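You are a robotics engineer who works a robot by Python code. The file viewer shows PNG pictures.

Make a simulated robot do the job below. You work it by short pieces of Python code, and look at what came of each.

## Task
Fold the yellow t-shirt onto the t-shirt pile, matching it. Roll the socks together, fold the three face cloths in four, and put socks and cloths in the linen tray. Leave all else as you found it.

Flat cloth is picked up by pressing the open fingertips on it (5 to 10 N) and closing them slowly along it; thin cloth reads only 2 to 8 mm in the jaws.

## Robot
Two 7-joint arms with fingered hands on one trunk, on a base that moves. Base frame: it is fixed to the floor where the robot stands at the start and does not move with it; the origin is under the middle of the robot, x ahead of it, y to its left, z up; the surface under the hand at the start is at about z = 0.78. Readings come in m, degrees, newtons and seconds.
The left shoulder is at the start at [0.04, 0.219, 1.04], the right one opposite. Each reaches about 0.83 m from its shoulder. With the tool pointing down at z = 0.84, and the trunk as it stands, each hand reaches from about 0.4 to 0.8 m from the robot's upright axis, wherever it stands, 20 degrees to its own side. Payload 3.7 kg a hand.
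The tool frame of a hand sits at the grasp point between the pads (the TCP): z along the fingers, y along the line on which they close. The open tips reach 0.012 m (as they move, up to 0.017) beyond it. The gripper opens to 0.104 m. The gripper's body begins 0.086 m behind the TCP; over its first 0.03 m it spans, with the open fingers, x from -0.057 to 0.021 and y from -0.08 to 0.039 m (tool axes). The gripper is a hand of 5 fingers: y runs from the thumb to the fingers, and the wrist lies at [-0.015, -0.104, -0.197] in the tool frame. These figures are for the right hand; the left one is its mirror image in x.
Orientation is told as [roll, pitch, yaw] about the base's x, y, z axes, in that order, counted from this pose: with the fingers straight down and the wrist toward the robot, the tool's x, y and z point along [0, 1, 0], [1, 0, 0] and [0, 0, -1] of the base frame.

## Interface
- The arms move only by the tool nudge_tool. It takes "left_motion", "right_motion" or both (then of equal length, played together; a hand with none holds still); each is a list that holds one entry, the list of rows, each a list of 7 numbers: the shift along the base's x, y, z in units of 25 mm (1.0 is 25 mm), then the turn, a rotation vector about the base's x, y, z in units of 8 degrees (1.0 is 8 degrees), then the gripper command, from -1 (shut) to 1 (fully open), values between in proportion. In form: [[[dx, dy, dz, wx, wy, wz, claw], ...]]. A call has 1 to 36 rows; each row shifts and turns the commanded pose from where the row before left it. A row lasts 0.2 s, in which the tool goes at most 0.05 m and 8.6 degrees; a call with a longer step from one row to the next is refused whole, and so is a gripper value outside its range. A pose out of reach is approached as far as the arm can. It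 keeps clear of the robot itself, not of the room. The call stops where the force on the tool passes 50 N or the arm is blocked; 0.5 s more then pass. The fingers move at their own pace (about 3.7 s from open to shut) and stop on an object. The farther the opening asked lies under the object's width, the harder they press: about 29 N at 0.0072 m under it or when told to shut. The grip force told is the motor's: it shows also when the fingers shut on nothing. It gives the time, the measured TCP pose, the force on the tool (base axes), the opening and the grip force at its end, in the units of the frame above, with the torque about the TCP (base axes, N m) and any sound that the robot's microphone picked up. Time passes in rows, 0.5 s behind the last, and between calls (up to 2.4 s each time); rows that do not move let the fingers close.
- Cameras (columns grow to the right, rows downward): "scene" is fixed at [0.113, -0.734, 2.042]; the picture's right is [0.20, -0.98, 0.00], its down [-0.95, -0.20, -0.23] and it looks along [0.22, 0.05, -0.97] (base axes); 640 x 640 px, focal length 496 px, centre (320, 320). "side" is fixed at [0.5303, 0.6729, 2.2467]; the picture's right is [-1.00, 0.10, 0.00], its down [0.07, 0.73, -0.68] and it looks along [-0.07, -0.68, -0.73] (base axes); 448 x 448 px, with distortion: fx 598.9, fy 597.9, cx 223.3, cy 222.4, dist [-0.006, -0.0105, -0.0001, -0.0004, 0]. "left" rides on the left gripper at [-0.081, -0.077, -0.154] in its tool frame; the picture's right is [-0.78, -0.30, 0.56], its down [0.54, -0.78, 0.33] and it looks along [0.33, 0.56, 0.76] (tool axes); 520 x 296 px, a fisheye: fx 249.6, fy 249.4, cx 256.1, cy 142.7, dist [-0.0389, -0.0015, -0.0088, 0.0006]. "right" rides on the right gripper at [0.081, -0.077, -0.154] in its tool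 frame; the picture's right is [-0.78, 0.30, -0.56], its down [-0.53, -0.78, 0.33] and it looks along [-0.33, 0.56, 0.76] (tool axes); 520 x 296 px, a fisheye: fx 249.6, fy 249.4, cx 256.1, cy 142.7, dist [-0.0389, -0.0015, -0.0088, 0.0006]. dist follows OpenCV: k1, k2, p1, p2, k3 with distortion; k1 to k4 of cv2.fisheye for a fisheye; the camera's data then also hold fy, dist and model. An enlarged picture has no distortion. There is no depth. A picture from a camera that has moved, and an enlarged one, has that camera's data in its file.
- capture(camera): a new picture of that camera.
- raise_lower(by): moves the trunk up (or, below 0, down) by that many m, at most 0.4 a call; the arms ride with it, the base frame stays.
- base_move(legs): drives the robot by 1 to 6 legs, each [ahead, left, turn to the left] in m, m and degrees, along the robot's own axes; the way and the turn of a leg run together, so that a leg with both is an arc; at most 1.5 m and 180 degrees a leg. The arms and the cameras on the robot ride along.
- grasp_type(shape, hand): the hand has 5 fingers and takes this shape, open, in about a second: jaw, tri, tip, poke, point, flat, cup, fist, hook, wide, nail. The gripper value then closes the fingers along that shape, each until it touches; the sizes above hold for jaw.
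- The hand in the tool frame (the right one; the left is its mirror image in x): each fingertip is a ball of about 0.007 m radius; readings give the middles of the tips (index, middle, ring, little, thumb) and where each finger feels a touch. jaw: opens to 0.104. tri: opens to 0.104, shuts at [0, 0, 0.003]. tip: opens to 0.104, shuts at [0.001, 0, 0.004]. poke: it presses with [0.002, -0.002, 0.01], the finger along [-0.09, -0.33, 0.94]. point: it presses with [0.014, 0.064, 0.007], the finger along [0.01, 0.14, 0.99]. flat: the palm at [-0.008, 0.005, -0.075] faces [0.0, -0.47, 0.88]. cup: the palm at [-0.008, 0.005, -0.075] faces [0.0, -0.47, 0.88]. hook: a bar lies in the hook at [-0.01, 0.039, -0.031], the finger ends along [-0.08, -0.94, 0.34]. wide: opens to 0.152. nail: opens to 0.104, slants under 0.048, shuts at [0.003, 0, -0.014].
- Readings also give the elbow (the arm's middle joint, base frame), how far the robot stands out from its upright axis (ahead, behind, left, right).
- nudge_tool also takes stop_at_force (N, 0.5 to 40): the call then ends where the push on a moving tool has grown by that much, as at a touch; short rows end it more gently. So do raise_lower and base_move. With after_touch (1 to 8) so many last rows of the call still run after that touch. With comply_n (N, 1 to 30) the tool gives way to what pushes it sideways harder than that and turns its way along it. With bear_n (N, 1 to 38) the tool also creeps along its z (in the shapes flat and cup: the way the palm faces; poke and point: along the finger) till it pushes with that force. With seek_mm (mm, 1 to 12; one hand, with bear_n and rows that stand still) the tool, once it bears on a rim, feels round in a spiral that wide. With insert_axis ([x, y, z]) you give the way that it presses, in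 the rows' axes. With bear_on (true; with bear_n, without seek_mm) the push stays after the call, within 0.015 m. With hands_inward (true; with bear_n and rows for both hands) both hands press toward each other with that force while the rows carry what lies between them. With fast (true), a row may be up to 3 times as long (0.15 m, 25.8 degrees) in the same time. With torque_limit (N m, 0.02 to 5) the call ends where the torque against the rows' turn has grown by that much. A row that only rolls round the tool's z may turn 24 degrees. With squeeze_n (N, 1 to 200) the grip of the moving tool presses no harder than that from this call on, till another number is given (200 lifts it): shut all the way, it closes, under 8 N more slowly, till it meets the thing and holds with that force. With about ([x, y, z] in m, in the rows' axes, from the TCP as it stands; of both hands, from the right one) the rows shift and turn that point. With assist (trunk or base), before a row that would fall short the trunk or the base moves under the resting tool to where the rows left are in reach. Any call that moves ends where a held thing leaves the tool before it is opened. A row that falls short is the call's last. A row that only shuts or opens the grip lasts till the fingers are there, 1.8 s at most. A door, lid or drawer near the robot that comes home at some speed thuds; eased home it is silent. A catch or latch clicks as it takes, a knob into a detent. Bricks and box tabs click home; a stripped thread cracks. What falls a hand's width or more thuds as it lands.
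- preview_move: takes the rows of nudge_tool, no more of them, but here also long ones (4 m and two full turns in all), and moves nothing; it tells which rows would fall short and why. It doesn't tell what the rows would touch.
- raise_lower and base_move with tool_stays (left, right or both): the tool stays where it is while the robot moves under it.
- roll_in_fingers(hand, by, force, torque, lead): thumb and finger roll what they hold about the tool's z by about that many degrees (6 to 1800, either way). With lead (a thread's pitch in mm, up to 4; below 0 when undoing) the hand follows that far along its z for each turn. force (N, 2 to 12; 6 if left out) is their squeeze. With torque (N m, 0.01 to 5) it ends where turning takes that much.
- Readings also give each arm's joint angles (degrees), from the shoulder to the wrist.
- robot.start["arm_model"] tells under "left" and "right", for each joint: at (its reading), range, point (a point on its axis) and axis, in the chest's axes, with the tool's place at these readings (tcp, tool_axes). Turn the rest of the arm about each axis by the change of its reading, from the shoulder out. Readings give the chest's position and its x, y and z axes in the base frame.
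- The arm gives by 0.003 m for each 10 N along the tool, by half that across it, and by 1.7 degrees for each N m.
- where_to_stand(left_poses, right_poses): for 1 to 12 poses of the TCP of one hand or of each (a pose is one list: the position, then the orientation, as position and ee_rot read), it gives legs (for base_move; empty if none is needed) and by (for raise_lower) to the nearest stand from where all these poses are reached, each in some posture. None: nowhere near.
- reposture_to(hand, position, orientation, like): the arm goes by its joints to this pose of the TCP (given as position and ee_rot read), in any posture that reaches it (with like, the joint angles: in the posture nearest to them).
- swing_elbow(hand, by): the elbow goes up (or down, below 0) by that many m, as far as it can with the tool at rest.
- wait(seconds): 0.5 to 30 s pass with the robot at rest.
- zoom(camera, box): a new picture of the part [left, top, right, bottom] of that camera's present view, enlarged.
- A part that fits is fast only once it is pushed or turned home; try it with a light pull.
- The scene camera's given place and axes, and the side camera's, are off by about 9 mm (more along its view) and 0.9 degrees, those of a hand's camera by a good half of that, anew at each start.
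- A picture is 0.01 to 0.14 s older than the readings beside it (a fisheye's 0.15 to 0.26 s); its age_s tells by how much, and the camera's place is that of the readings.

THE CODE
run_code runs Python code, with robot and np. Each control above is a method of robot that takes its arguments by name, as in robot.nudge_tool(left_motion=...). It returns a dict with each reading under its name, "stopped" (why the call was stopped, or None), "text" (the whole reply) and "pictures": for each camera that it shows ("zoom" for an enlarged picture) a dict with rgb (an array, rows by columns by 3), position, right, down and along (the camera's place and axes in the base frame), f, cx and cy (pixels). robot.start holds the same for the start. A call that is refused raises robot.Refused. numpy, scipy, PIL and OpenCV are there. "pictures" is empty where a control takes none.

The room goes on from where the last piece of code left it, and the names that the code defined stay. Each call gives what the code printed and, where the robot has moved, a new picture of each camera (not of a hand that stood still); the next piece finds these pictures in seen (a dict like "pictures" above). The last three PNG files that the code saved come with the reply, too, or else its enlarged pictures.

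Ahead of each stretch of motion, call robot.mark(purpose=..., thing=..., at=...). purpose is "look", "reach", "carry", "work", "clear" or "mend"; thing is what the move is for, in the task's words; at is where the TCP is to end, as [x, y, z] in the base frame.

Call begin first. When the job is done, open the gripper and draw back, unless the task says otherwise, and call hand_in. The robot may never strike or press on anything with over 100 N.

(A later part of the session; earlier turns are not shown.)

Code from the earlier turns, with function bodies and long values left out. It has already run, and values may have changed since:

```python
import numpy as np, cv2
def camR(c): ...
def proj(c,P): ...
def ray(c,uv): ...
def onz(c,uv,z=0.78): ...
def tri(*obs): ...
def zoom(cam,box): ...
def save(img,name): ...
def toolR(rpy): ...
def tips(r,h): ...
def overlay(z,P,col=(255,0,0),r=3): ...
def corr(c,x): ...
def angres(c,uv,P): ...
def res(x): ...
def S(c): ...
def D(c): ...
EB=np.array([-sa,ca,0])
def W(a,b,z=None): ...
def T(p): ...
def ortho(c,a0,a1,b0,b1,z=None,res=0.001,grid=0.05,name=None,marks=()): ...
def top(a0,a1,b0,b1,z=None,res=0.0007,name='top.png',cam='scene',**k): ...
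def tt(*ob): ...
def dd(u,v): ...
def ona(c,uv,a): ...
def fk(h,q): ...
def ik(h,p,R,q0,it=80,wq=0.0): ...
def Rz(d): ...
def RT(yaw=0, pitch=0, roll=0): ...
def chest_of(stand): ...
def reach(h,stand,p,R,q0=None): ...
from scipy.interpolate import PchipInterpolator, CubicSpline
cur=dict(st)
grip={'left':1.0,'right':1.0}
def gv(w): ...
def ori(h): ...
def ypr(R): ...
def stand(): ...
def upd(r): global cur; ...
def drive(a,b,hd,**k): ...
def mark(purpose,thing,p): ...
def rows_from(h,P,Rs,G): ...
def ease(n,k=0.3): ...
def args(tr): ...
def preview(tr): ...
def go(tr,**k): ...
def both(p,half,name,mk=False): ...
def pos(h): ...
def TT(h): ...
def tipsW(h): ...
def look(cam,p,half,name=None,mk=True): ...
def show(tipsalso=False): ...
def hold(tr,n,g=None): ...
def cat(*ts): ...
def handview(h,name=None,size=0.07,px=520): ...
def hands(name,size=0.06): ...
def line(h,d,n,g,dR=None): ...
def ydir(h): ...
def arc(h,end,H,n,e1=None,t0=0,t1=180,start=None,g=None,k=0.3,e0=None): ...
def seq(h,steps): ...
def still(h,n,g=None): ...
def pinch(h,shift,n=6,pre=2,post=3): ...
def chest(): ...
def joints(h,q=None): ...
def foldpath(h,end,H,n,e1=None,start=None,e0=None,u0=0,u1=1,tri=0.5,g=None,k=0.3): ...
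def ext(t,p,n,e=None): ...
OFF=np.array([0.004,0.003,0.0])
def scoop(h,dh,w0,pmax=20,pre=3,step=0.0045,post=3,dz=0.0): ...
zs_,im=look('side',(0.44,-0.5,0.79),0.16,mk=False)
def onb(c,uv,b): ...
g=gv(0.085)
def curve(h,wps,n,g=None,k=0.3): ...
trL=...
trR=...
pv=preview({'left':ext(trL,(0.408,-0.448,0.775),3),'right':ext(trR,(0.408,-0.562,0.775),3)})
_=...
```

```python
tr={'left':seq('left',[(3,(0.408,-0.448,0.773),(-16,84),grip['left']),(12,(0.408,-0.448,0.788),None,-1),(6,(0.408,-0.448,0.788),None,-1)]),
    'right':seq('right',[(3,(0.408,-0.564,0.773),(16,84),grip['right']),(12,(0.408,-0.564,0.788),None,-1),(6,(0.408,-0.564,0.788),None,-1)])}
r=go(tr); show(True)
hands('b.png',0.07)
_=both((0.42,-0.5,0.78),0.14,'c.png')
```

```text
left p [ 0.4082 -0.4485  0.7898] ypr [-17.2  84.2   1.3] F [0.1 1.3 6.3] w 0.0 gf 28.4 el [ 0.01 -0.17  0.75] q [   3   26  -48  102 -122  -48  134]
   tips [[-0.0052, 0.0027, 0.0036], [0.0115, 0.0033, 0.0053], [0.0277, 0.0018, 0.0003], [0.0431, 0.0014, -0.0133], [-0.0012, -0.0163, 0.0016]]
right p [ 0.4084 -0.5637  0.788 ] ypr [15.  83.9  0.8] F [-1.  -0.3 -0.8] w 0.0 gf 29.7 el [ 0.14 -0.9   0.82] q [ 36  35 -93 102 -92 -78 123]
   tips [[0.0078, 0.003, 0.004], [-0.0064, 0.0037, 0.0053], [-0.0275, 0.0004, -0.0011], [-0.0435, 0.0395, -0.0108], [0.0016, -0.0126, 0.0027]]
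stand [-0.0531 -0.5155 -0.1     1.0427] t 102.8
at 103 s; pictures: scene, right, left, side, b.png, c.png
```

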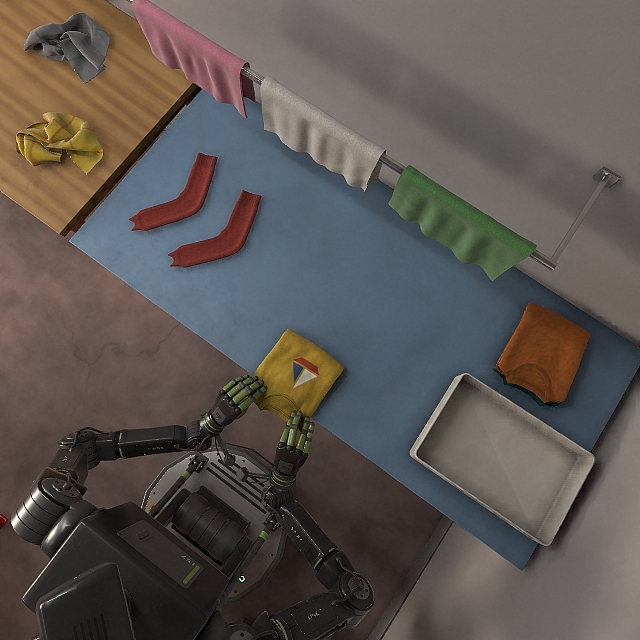

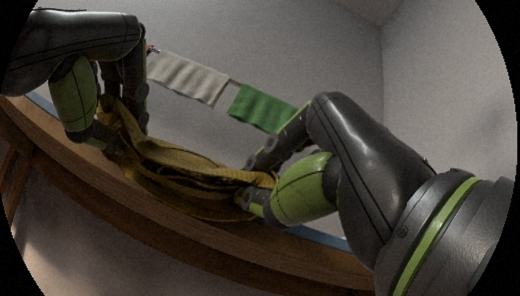

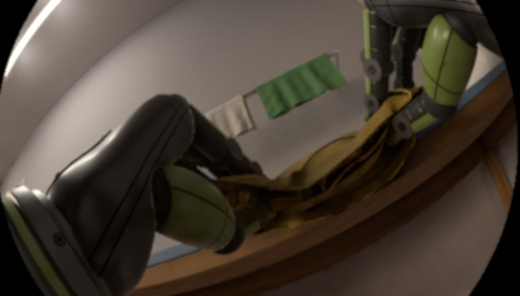

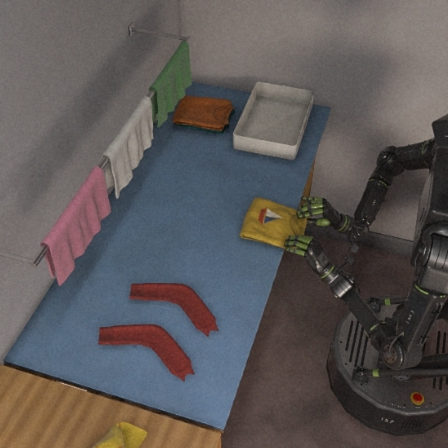

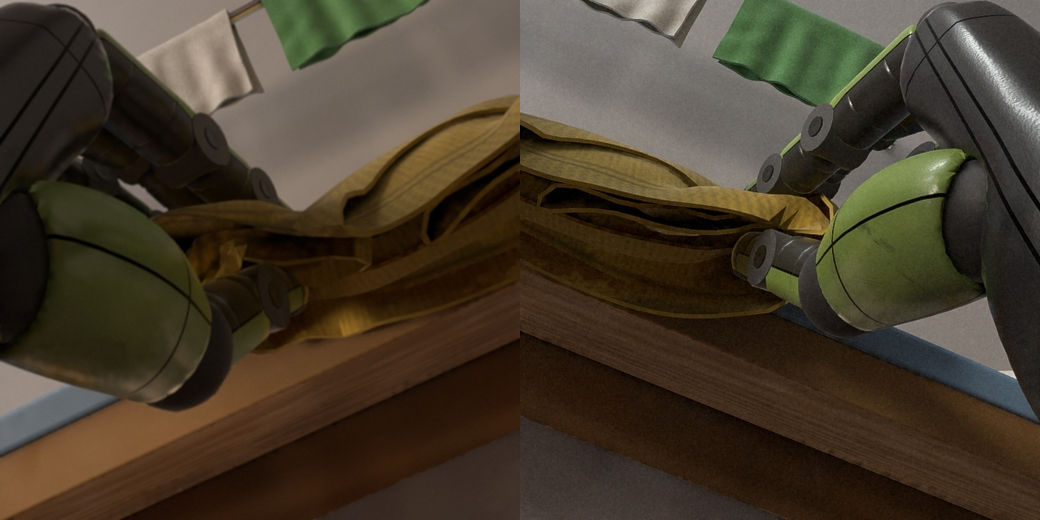

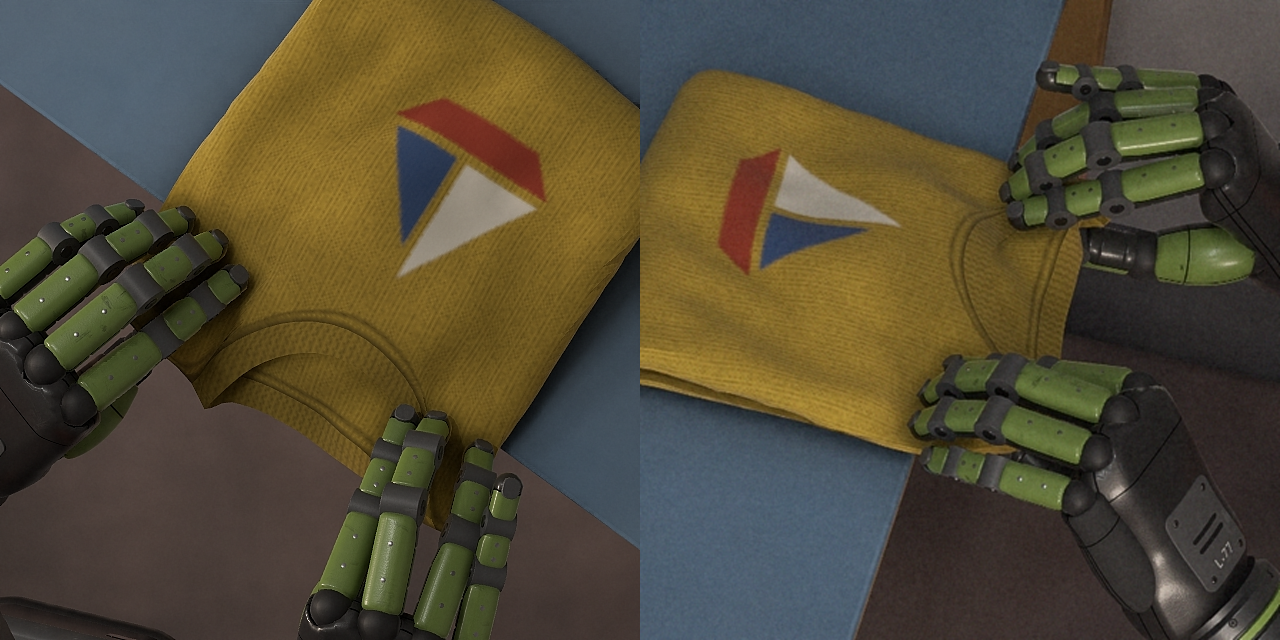

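```python
mark('carry','yellow t-shirt',(0.80,-1.04,0.84))
tr={h:curve(h,[(pos(h)+[0.0,0,0.042],None)],6) for h in('left','right')}
r=go(tr); show(True)
hands('b.png',0.08)
_=both((0.44,-0.5,0.80),0.14,'c.png')
```

```text
left p [ 0.409  -0.4485  0.8293] ypr [-16.4  83.7   0.5] F [0.9 0.9 1.6] w 0.0 gf 29.0 el [ 0.01 -0.16  0.75] q [   2   26  -45  110 -116  -42  126]
   tips [[-0.0052, 0.0027, 0.0036], [0.0115, 0.0033, 0.0053], [0.0276, 0.001, 0.0004], [0.0431, 0.0014, -0.0133], [-0.0012, -0.0163, 0.0016]]
right p [ 0.4094 -0.564   0.8289] ypr [15.1 83.8  0.7] F [-0.5  0.1 -1.6] w 0.0 gf 28.6 el [ 0.15 -0.91  0.84] q [ 39  38 -92 110 -88 -76 117]
   tips [[0.0078, 0.003, 0.004], [-0.0064, 0.0037, 0.0053], [-0.0275, 0.0004, -0.0011], [-0.0435, 0.0395, -0.0108], [0.0016, -0.0126, 0.0027]]
stand [-0.0531 -0.5155 -0.1     1.0429] t 104.4
at 105 s; pictures: scene, right, left, side, b.png, c.png
```

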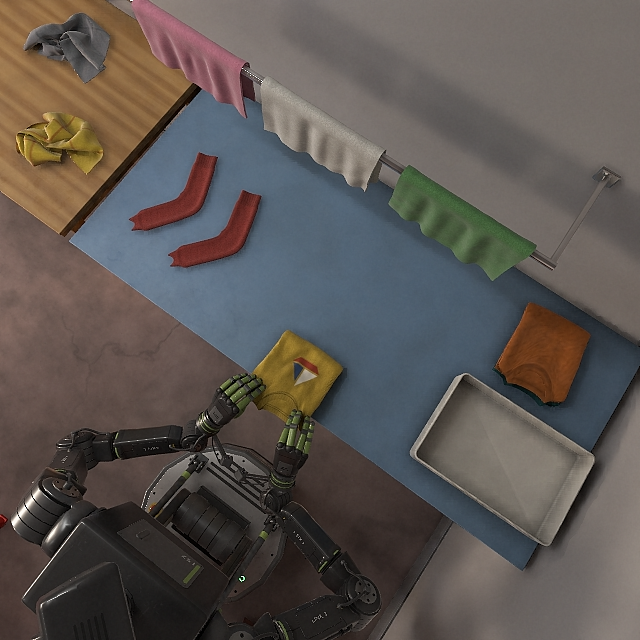

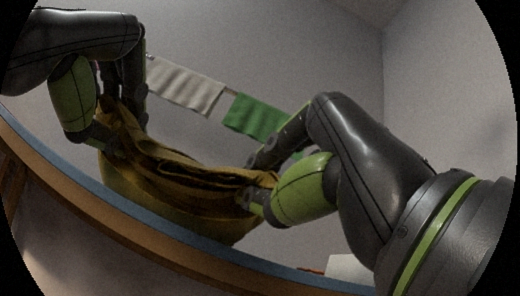

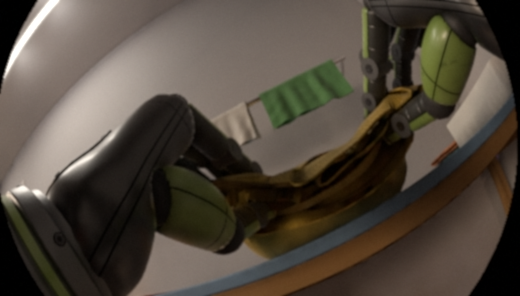

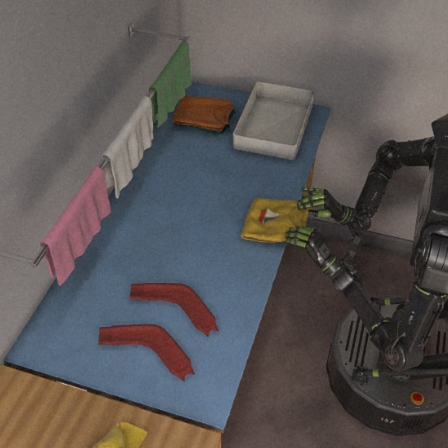

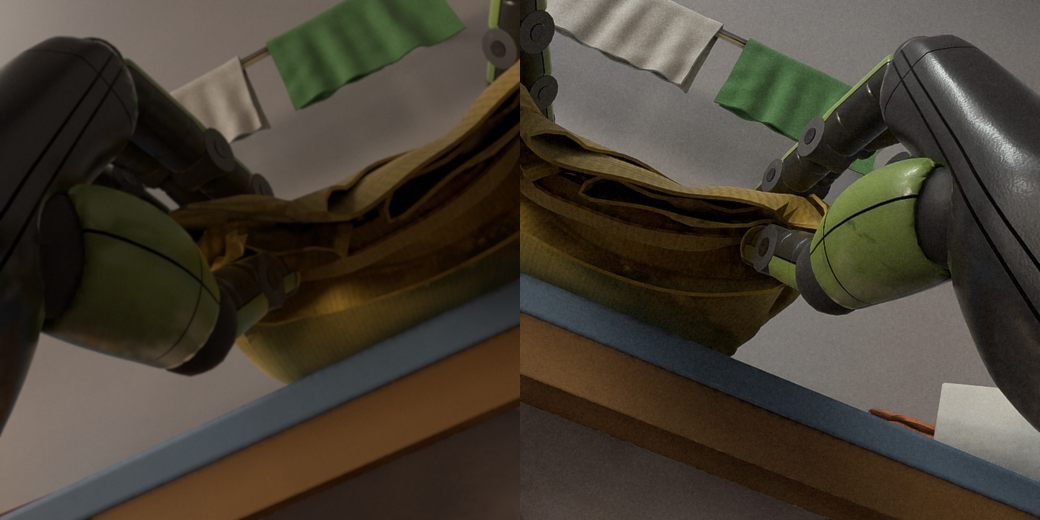

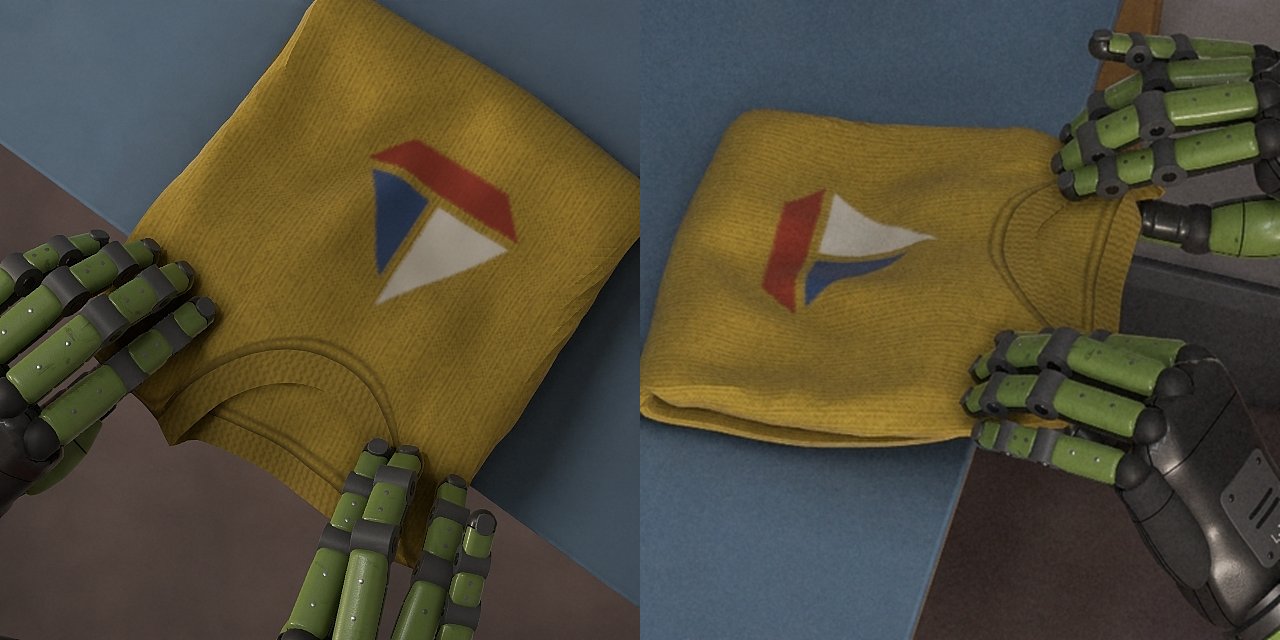

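```python
trL=curve('left',[((0.45,-0.4485,0.91),(-16,72)),((0.52,-0.4485,0.99),(-17,56)),((0.55,-0.4485,1.07),(-18,45))],16)
trR=curve('right',[((0.45,-0.564,0.91),(16,72)),((0.52,-0.564,0.99),(15,56)),((0.55,-0.564,1.07),(15,45))],16)
pv=preview({'left':trL,'right':trR})
if 'every row is in reach' in pv['text']:
    r=go({'left':trL,'right':trR}); show()
_=both((0.55,-0.5,0.98),0.18,'c.png')
hands('b.png',0.12)
for sd in [(0.2,-0.68,-15,1.04),(0.2,-0.72,-10,1.04),(0.17,-0.70,-15,1.04),(0.22,-0.66,-22,1.04),(0.2,-0.70,-15,1.12)]:
    print(sd)
    for h,ps in (('left',[((0.95,-0.915,1.0),(-12,45)),((0.823,-0.929,0.843),(-18,22))]),('right',[((0.963,-1.03,1.0),(15,45)),((0.836,-1.044,0.843),(20,22))])):
        q=cur[h+'_joint angles']
        for p,e in ps:
            q,er,el=reach(h,sd,p,RT(*e),q); c,Rc=chest_of(sd); wr=c+Rc@fk(h,q)[2][5]
            print('  ',h,round(er,4),q.round(0),'el',el.round(2),'wr',wr.round(2))
```

```text
every row is in reach
left fingertips at the last pose, as now bent (base frame): [[0.321, -0.638, 1.069], [0.334, -0.627, 1.067], [0.341, -0.61, 1.069], [0.344, -0.593, 1.08], [0.314, -0.625, 1.056]]
right fingertips at the last pose, as now bent (base frame): [[0.281, -0.73, 1.07], [0.28, -0.743, 1.07], [0.271, -0.763, 1.071], [0.289, -0.782, 1.107], [0.268, -0.734, 1.059]]
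left p [ 0.5498 -0.4476  1.0689] ypr [-17.7  45.1  -0.3] F [ 0.2 -0.2  0.7] w 0.0 gf 28.8 el [ 0.26 -0.17  0.94] q [ 66  25 -40 111  21 -70  39]
right p [ 0.5487 -0.5637  1.0698] ypr [15.6 45.3 -0.1] F [-0.5  0.6 -1.2] w 0.0 gf 29.0 el [ 0.25 -0.9   1.05] q [ 89  36 -71 111  24 -64  66]
stand [-0.0531 -0.5155 -0.1     1.0423] t 111.8
(0.2, -0.68, -15, 1.04)
   left 0.0002 [ 79. -11. -49.  39. -15. -49.  60.] el [ 0.57 -0.63  1.  ] wr [ 0.74 -0.86  1.07]
   left 0.0 [ 61.  -8. -50.  64.  -3. -70.  50.] el [ 0.55 -0.61  0.9 ] wr [ 0.67 -0.86  0.99]
   right 0.0017 [  95.    6. -145.    7.   41.   32.  101.] el [ 0.48 -1.    1.05] wr [ 0.76 -1.1   1.07]
   right 0.0 [ 108.   27. -145.   61.   27.   18.   94.] el [ 0.42 -1.1   1.11] wr [ 0.68 -1.12  0.99]
(0.2, -0.72, -10, 1.04)
   left 0.0001 [ 78. -11. -50.  43. -12. -48.  58.] el [ 0.56 -0.64  0.99] wr [ 0.74 -0.86  1.07]
   left 0.0 [ 60.  -8. -52.  68.   0. -70.  47.] el [ 0.54 -0.61  0.89] wr [ 0.67 -0.86  0.99]
   right 0.0002 [ 109.   18. -145.   43.   71.   18.   66.] el [ 0.47 -1.08  1.13] wr [ 0.76 -1.1   1.07]
   right 0.0001 [ 112.   33. -145.   73.   35.    8.   85.] el [ 0.43 -1.15  1.13] wr [ 0.68 -1.12  0.99]
(0.17, -0.7, -15, 1.04)
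   left 0.0001 [ 82. -12. -48.  30. -14. -42.  60.] el [ 0.54 -0.65  1.01] wr [ 0.74 -0.86  1.07]
   left 0.0001 [ 62.  -6. -48.  61.  -0. -66.  47.] el [ 0.53 -0.62  0.9 ] wr [ 0.67 -0.86  0.99]
   right 0.0303 [ 84.   6. -36.  19.  92. -29. -56.] el [ 0.45 -1.02  1.02] wr [ 0.74 -1.08  1.06]
   right 0.0002 [ 69.  25. -51.  51.  79. -44. -26.] el [ 0.39 -1.11  0.95] wr [ 0.68 -1.12  0.99]
(0.22, -0.66, -22, 1.04)
   left 0.0002 [ 74.  -2. -49.  54. -16. -60.  59.] el [ 0.61 -0.61  0.97] wr [ 0.74 -0.86  1.07]
   left 0.0003 [ 58.  -2. -49.  73.  -5. -77.  52.] el [ 0.58 -0.6   0.88] wr [ 0.67 -0.86  0.99]
   right 0.0239 [  99.    4. -142.   18.   45.   28.   93.] el [ 0.46 -1.    1.08] wr [ 0.75 -1.09  1.07]
   right 0.0001 [ 105.   19. -145.   54.   29.   23.   94.] el [ 0.42 -1.07  1.11] wr [ 0.68 -1.12  0.99]
(0.2, -0.7, -15, 1.12)
   left 0.0001 [ 69.  -7. -49.  45. -23. -47.  65.] el [ 0.57 -0.63  1.02] wr [ 0.74 -0.86  1.07]
   left 0.0 [ 52.  -6. -51.  64.  -8. -63.  52.] el [ 0.53 -0.61  0.94] wr [ 0.67 -0.86  0.99]
   right 0.0001 [  90.    8. -133.   17.   47.   25.   80.] el [ 0.48 -1.03  1.11] wr [ 0.76 -1.1   1.07]
   right 0.0 [  97.   25. -141.   58.   45.   14.   72.] el [ 0.43 -1.11  1.14] wr [ 0.68 -1.12  0.99]
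at 112 s; pictures: scene, right, left, side, c.png, b.png
```

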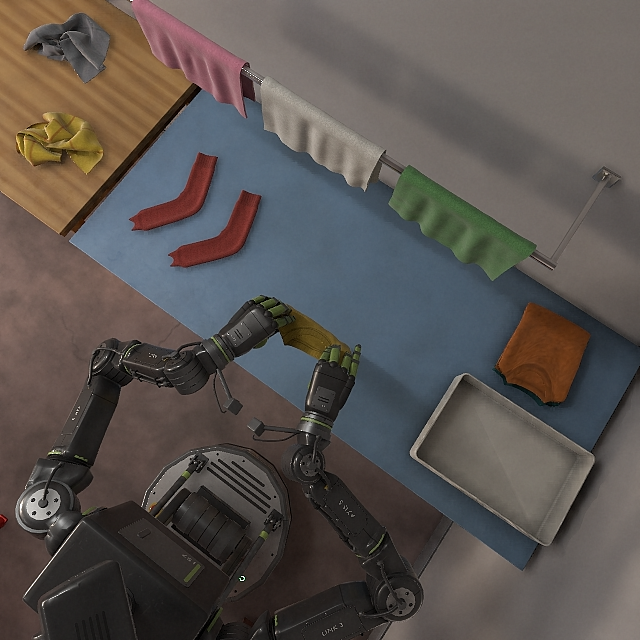

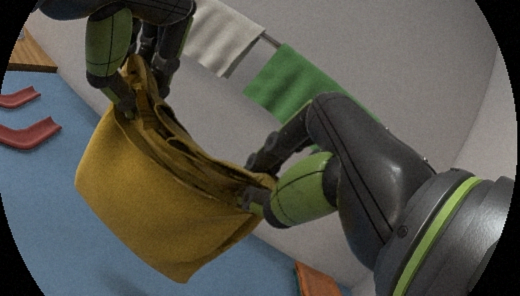

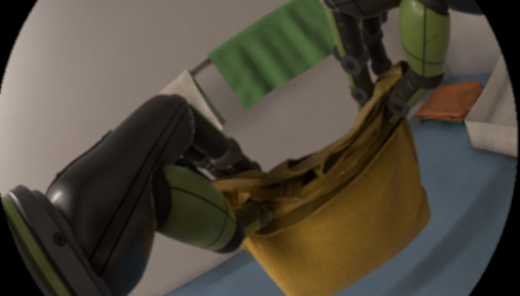

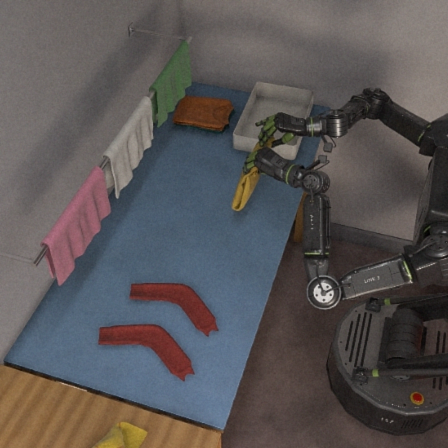

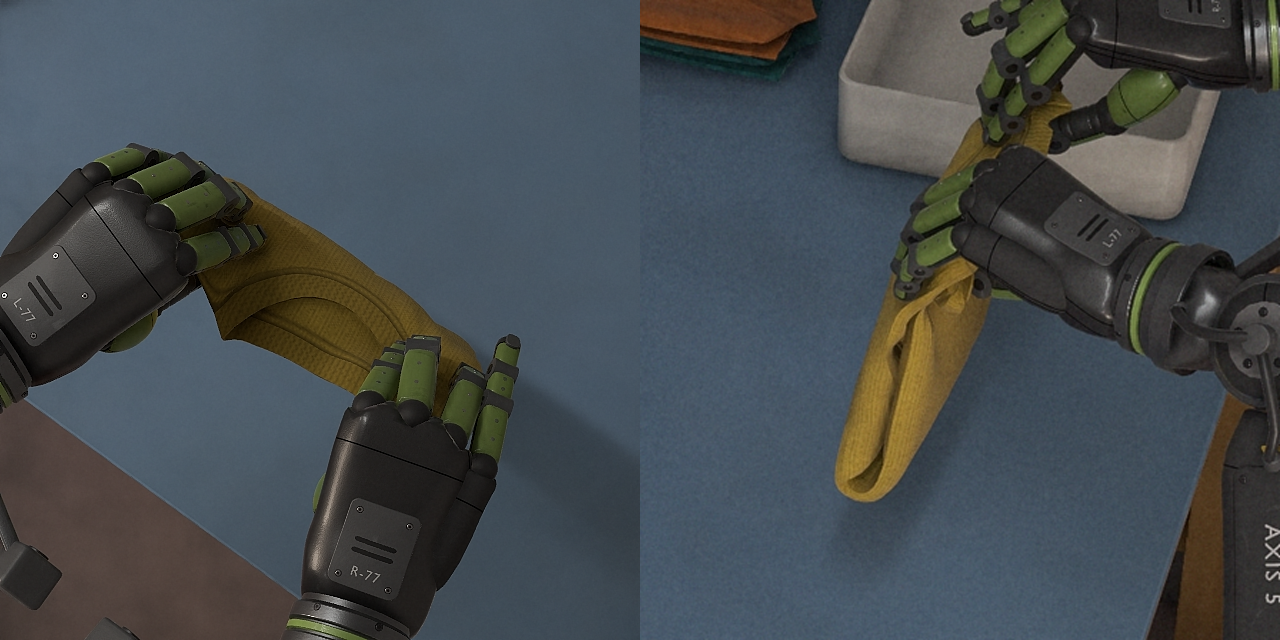

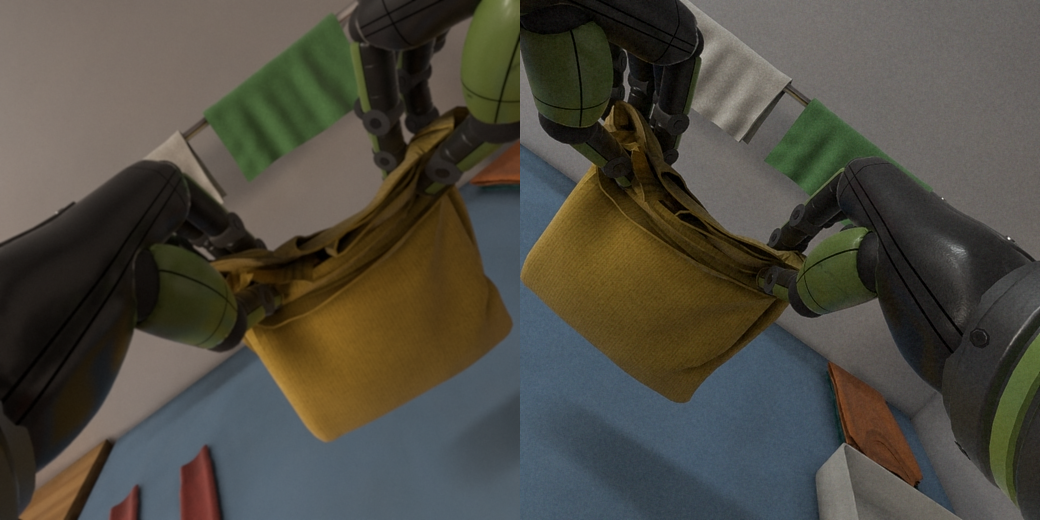

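```python
zs_,_i=look('side',(0.55,-0.5,0.98),0.18,mk=False)
print('packet bottom',onb(zs_,(220*.7,502*.7),-0.42))
def route(sts):
    s=stand()[:3]+np.r_[OFF[:2],0]; legs=[]
    for a,b,hd in sts:
        d=Rz(-s[2])[:2,:2]@np.array([a-s[0],b-s[1]]); th=np.radians(hd-s[2])
        if abs(th)>1e-4: d=Rz(-np.degrees(th)/2)[:2,:2]@d*(th/2)/np.sin(th/2)
        legs.append([float(d[0]),float(d[1]),float(np.degrees(th))]); s=np.array([a,b,hd])
    return legs
trL=curve('left',[((0.671,-0.5735,1.06),(2,45))],12)
trR=curve('right',[((0.711,-0.6815,1.06),(27,45))],12)
pv=preview({'left':trL,'right':trR})
if 'every row is in reach' in pv['text']:
    r=go({'left':trL,'right':trR}); show()
    s=stand(); rel=Rz(-s[2])@(T(cur['right_elbow'])-[s[0],s[1],0]); print('right elbow after drive',Rz(-14)@rel+[0.21,-0.68,0])
```

```text
packet bottom [ 0.5833 -0.42    0.9024]
every row is in reach
left fingertips at the last pose, as now bent (base frame): [[0.385, -0.801, 1.059], [0.392, -0.786, 1.058], [0.393, -0.768, 1.06], [0.392, -0.751, 1.071], [0.373, -0.792, 1.048]]
right fingertips at the last pose, as now bent (base frame): [[0.382, -0.902, 1.06], [0.384, -0.915, 1.06], [0.379, -0.936, 1.061], [0.4, -0.951, 1.097], [0.37, -0.909, 1.05]]
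left p [ 0.6708 -0.5735  1.061 ] ypr [ 1.5 44.7 -0. ] F [0.6 0.8 0.5] w 0.0 gf 29.4 el [ 0.3  -0.34  1.02] q [ 84  -6 -58  60  -3 -68  60]
right p [ 0.711  -0.6823  1.0613] ypr [26.9 44.8 -0.2] F [-1.4  0.2 -1.1] w 0.0 gf 29.2 el [ 0.25 -0.9   1.07] q [ 95  35 -81  60  92 -20  -5]
stand [-0.0531 -0.5155 -0.1     1.0424] t 115.7
right elbow after drive [ 0.4155 -1.1234  1.0691]
at 116 s; pictures: scene, right, left, side, 254_zoom.png
```

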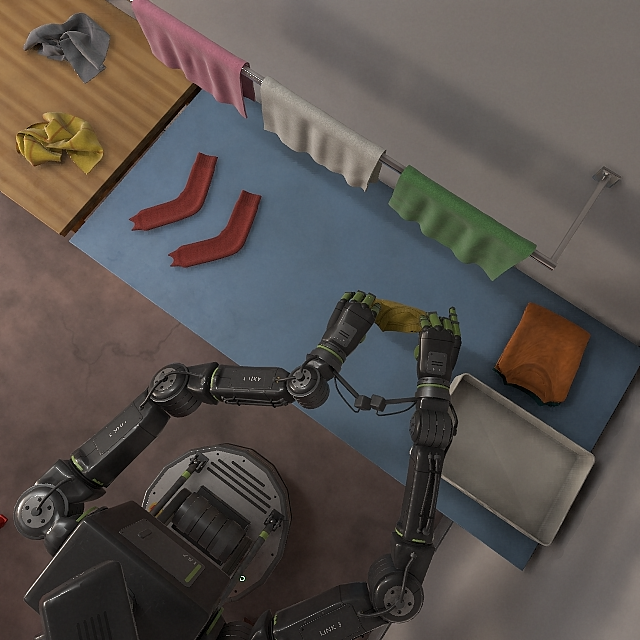

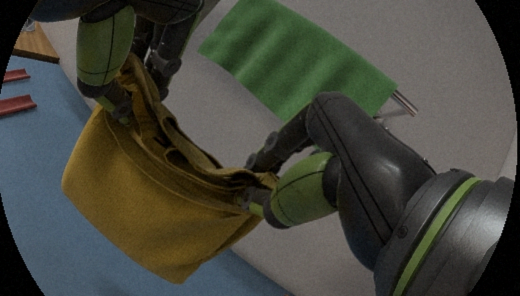

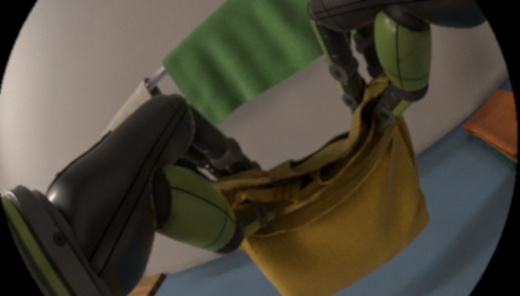

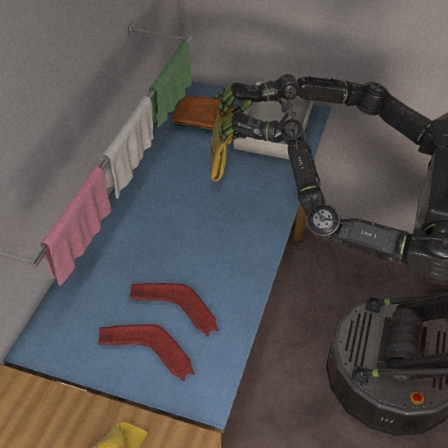

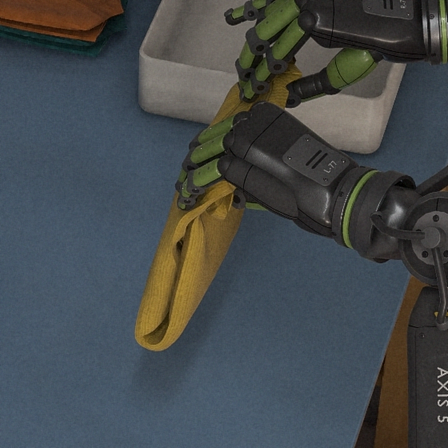

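```python
legs=route([(0.10,-0.645,-14),(0.215,-0.66,-14)]); print(legs)
r=upd(robot.base_move(legs=legs)); show()
_=both((0.88,-0.95,0.95),0.2,'c.png',True)
hands('b.png',0.14)
```

```text
[[0.164678102157805, -0.11346945430954776, -13.899999999999999], [0.1152128369557346, 0.013266582099821825, 0.0]]
left p [ 0.8926 -0.8918  1.0608] ypr [-11.8  44.8  -0.2] F [0.9 0.3 0.7] w 0.0 gf 28.7 el [ 0.59 -0.58  1.02] q [ 84  -6 -58  60  -3 -68  60]
right p [ 0.9057 -1.0061  1.0614] ypr [12.7 44.9  0.1] F [-1.   0.6 -0.9] w 0.0 gf 29.3 el [ 0.41 -1.11  1.07] q [ 95  35 -81  60  92 -20  -4]
stand [  0.2019  -0.6574 -14.1      1.0424] t 119.2
at 120 s; pictures: scene, right, left, side, c.png, b.png
```

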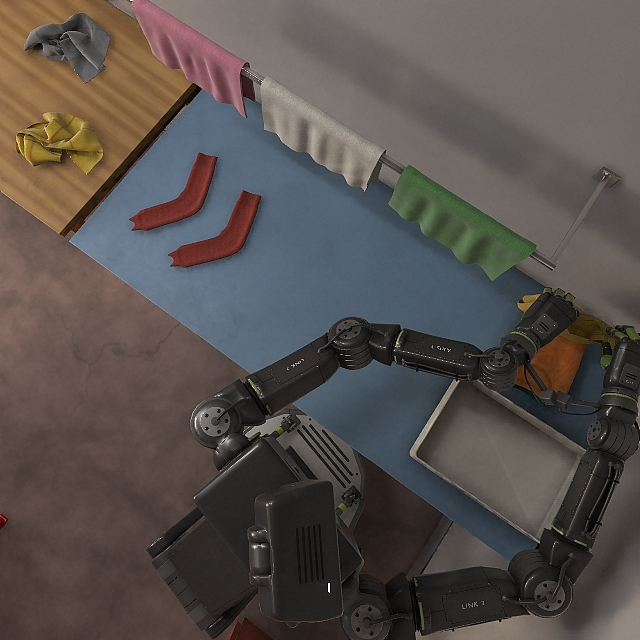

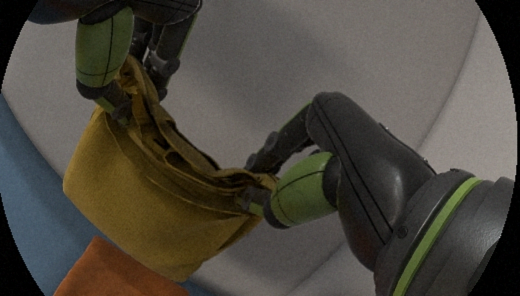

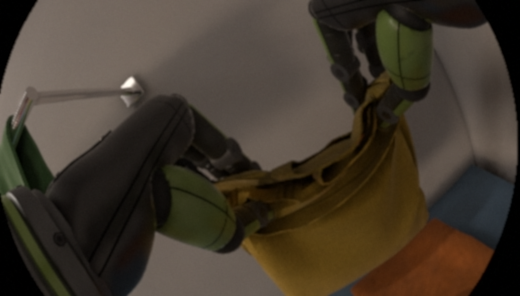

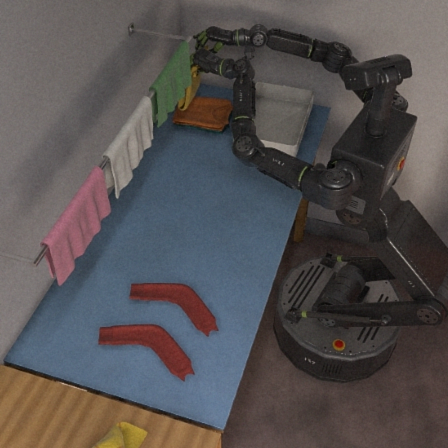

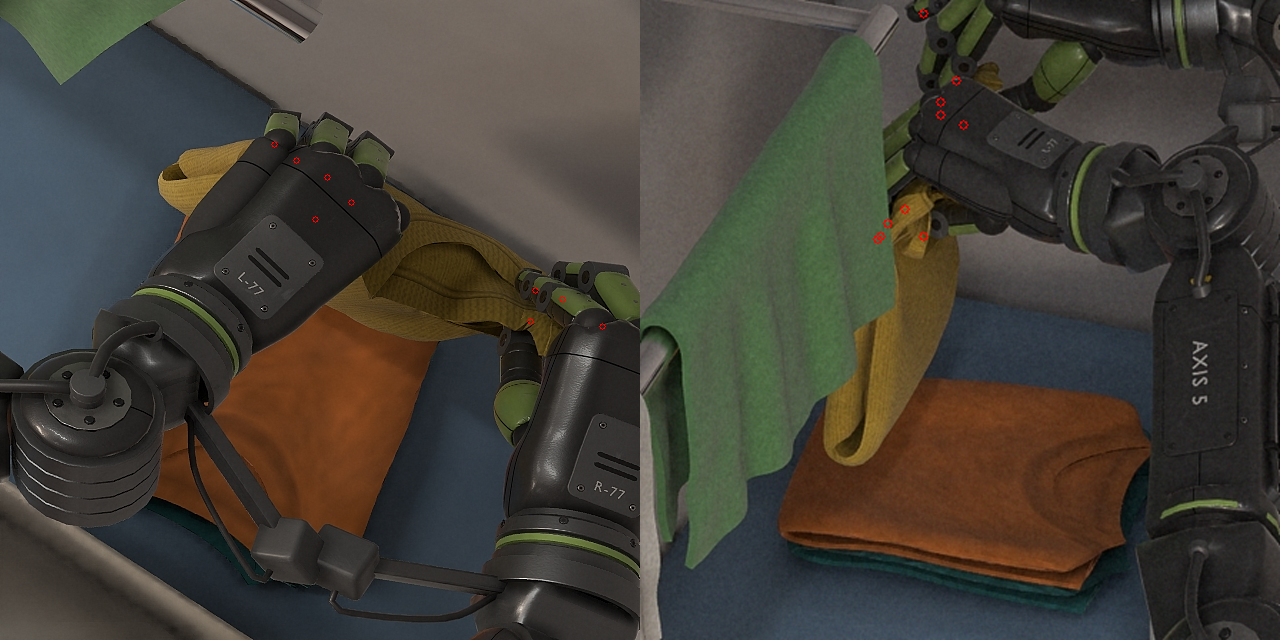

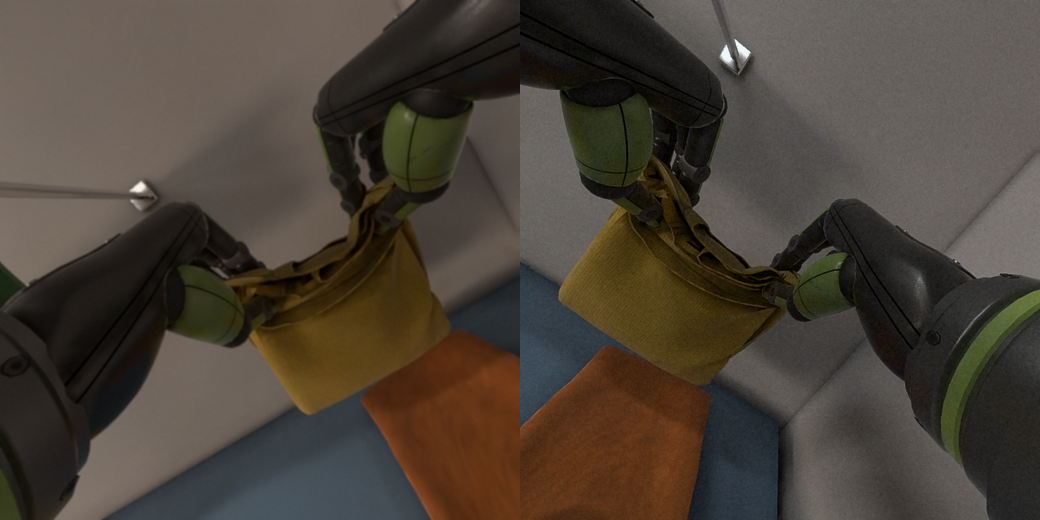

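```python
sa_,sb_=both((0.88,-0.95,0.95),0.2,'c.png',True)
print('bottom left',tt((sa_,(160,180)),(sb_,(212*.7,462*.7))))
print('thumb tip L',onb(sb_,((940-640)*.7,225*.7),TT('left')[4][1]),TT('left')[4])
print('R thumb',tt((sa_,(520,330)),(sb_,((1025-640)*.7,105*.7))),TT('right')[4])
```

```text
bottom left (array([ 0.9134, -0.8398,  0.9167]), [0.0002, 0.0002])
thumb tip L [ 0.8711 -0.8909  1.0573] [ 0.8821 -0.8909  1.0482]
R thumb (array([ 0.8621, -0.99  ,  1.0855]), [0.0105, 0.0105]) [ 0.8981 -1.0067  1.0505]
at 120 s; pictures: c.png
```

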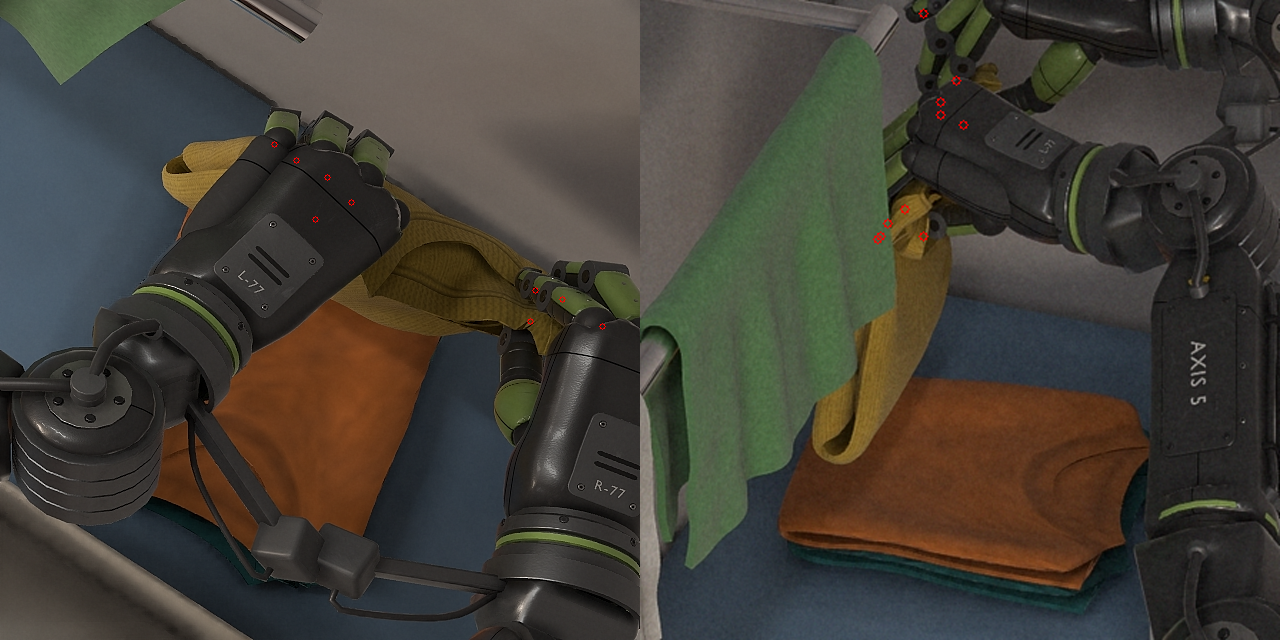

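```python
def predict(h,t,every=4):
    c,Rc=chest(); q=cur[h+'_joint angles']; out=[]
    for p,R in zip(t[0],t[1]):
        q,e=ik(h,Rc.T@(p-c),Rc.T@R,q); out.append(np.r_[joints(h,q)[3],e])
    out=np.array(out); print(h,'elbow',out[::-every][::-1].round(3).tolist(),'q',q.round(0)); return out
wl=[((0.945,-0.92,1.02),(-14,45)),((0.958,-0.924,0.975),(-15,45)),((0.92,-0.926,0.955),(-16,41)),((0.875,-0.929,0.922),(-17,34)),((0.845,-0.931,0.882),(-18.5,27)),((0.83,-0.932,0.845),(-19.5,22))]
wr=[((p[0]+0.013,p[1]-0.1145,p[2]),(-e[0]-1,e[1])) for p,e in wl]
tl,tr_=curve('left',wl,28),curve('right',wr,28)
pv=preview({'left':tl,'right':tr_}); predict('left',tl); predict('right',tr_)
```

```text
right hand would fall short: row 10 (row 10: the arm is stretched; short by 0.013 m and 0.0 degrees; another posture of the arm reaches the last pose; with assist the robot looks for a place from which the rows are in reach)
left fingertips at the last pose, as now bent (base frame): [[0.385, -1.193, 0.842], [0.397, -1.181, 0.841], [0.406, -1.166, 0.845], [0.414, -1.153, 0.857], [0.376, -1.178, 0.837]]
right fingertips at the last pose, as now bent (base frame): [[0.358, -1.29, 0.842], [0.358, -1.303, 0.841], [0.351, -1.323, 0.844], [0.383, -1.342, 0.87], [0.343, -1.295, 0.837]]
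left elbow [[0.584, -0.595, 1.025, 0.0], [0.567, -0.625, 1.033, 0.0], [0.563, -0.629, 1.013, 0.0], [0.574, -0.599, 0.978, 0.0], [0.572, -0.593, 0.959, 0.0], [0.568, -0.593, 0.944, 0.0], [0.564, -0.594, 0.937, 0.0]] q [ 68. -10. -61.  56.   6. -66.  57.]
right elbow [[0.437, -1.08, 1.053, 0.0], [0.473, -1.027, 1.041, 0.0], [0.488, -0.995, 1.039, 0.001], [0.485, -1.003, 1.046, 0.03], [0.482, -1.011, 1.041, 0.045], [0.48, -1.013, 1.031, 0.049], [0.48, -1.013, 1.024, 0.049]] q [ 84.  14. -44.   4.  96. -57. -64.]
at 120 s; pictures: scene, side
```

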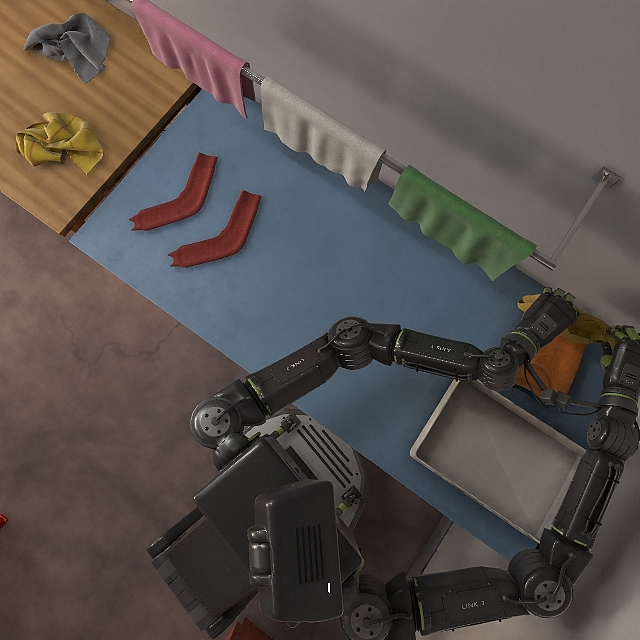

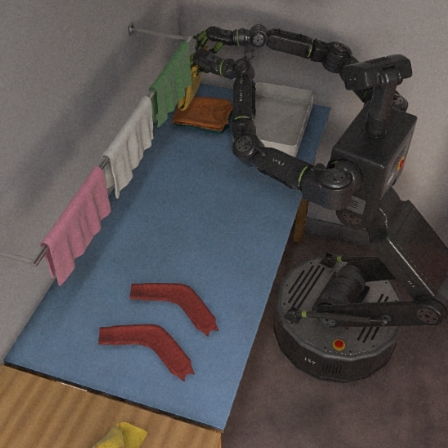

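```python
s=stand()
r=upd(robot.base_move(legs=route([(s[0]+OFF[0]+0.032,s[1]+OFF[1],s[2])]))); show()
tl,tr_=curve('left',wl,28),curve('right',wr,28)
pv=preview({'left':tl,'right':tr_}); predict('left',tl); predict('right',tr_)
if 'every row is in reach' in pv['text']:
    r=go({'left':curve('left',wl[:2],10),'right':curve('right',wr[:2],10)}); show()
sa_,sb_=both((0.92,-0.95,0.88),0.17,'c.png')
hands('b.png',0.14)
```

```text
left p [ 0.9242 -0.8922  1.0603] ypr [-11.8  44.8  -0.2] F [1.2 0.5 0.3] w 0.0 gf 29.3 el [ 0.62 -0.58  1.02] q [ 84  -6 -58  60  -3 -68  60]
right p [ 0.9371 -1.0061  1.0611] ypr [12.7 44.9  0.1] F [-1.2  0.7 -1.4] w 0.0 gf 29.0 el [ 0.44 -1.1   1.07] q [ 95  35 -81  60  92 -20  -4]
stand [  0.2348  -0.656  -14.1      1.0423] t 121.2
every row is in reach
left fingertips at the last pose, as now bent (base frame): [[0.384, -1.193, 0.842], [0.396, -1.181, 0.841], [0.405, -1.166, 0.845], [0.413, -1.153, 0.858], [0.375, -1.177, 0.837]]
right fingertips at the last pose, as now bent (base frame): [[0.358, -1.29, 0.842], [0.358, -1.303, 0.841], [0.351, -1.323, 0.845], [0.382, -1.342, 0.87], [0.342, -1.294, 0.837]]
left elbow [[0.617, -0.591, 1.016, 0.0], [0.609, -0.604, 1.005, 0.0], [0.608, -0.597, 0.982, 0.0], [0.608, -0.587, 0.961, 0.0], [0.604, -0.585, 0.945, 0.0], [0.598, -0.585, 0.931, 0.0], [0.595, -0.586, 0.924, 0.0]] q [ 66.  -9. -63.  65.   5. -72.  59.]
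right elbow [[0.455, -1.096, 1.051, 0.0], [0.472, -1.076, 1.02, 0.0], [0.461, -1.085, 1.0, 0.0], [0.422, -1.123, 1.008, 0.0], [0.401, -1.139, 1.011, 0.0], [0.394, -1.143, 1.007, 0.0], [0.394, -1.143, 1.003, 0.0]] q [ 80.  47. -82.  71.  99. -30. -19.]
left p [ 0.9579 -0.9241  0.9755] ypr [-14.8  45.    0.1] F [0.9 0.4 0.8] w 0.0 gf 28.9 el [ 0.61 -0.6   1.03] q [ 87  -9 -82  42   4 -52  79]
right p [ 0.9711 -1.0385  0.9743] ypr [13.8 44.8  0.1] F [-1.4  0.2 -1.3] w 0.0 gf 28.6 el [ 0.47 -1.07  1.01] q [ 81  26 -61  40 112 -25 -46]
stand [  0.2347  -0.656  -14.1      1.0426] t 123.8
at 124 s; pictures: scene, right, left, side, c.png, b.png
```

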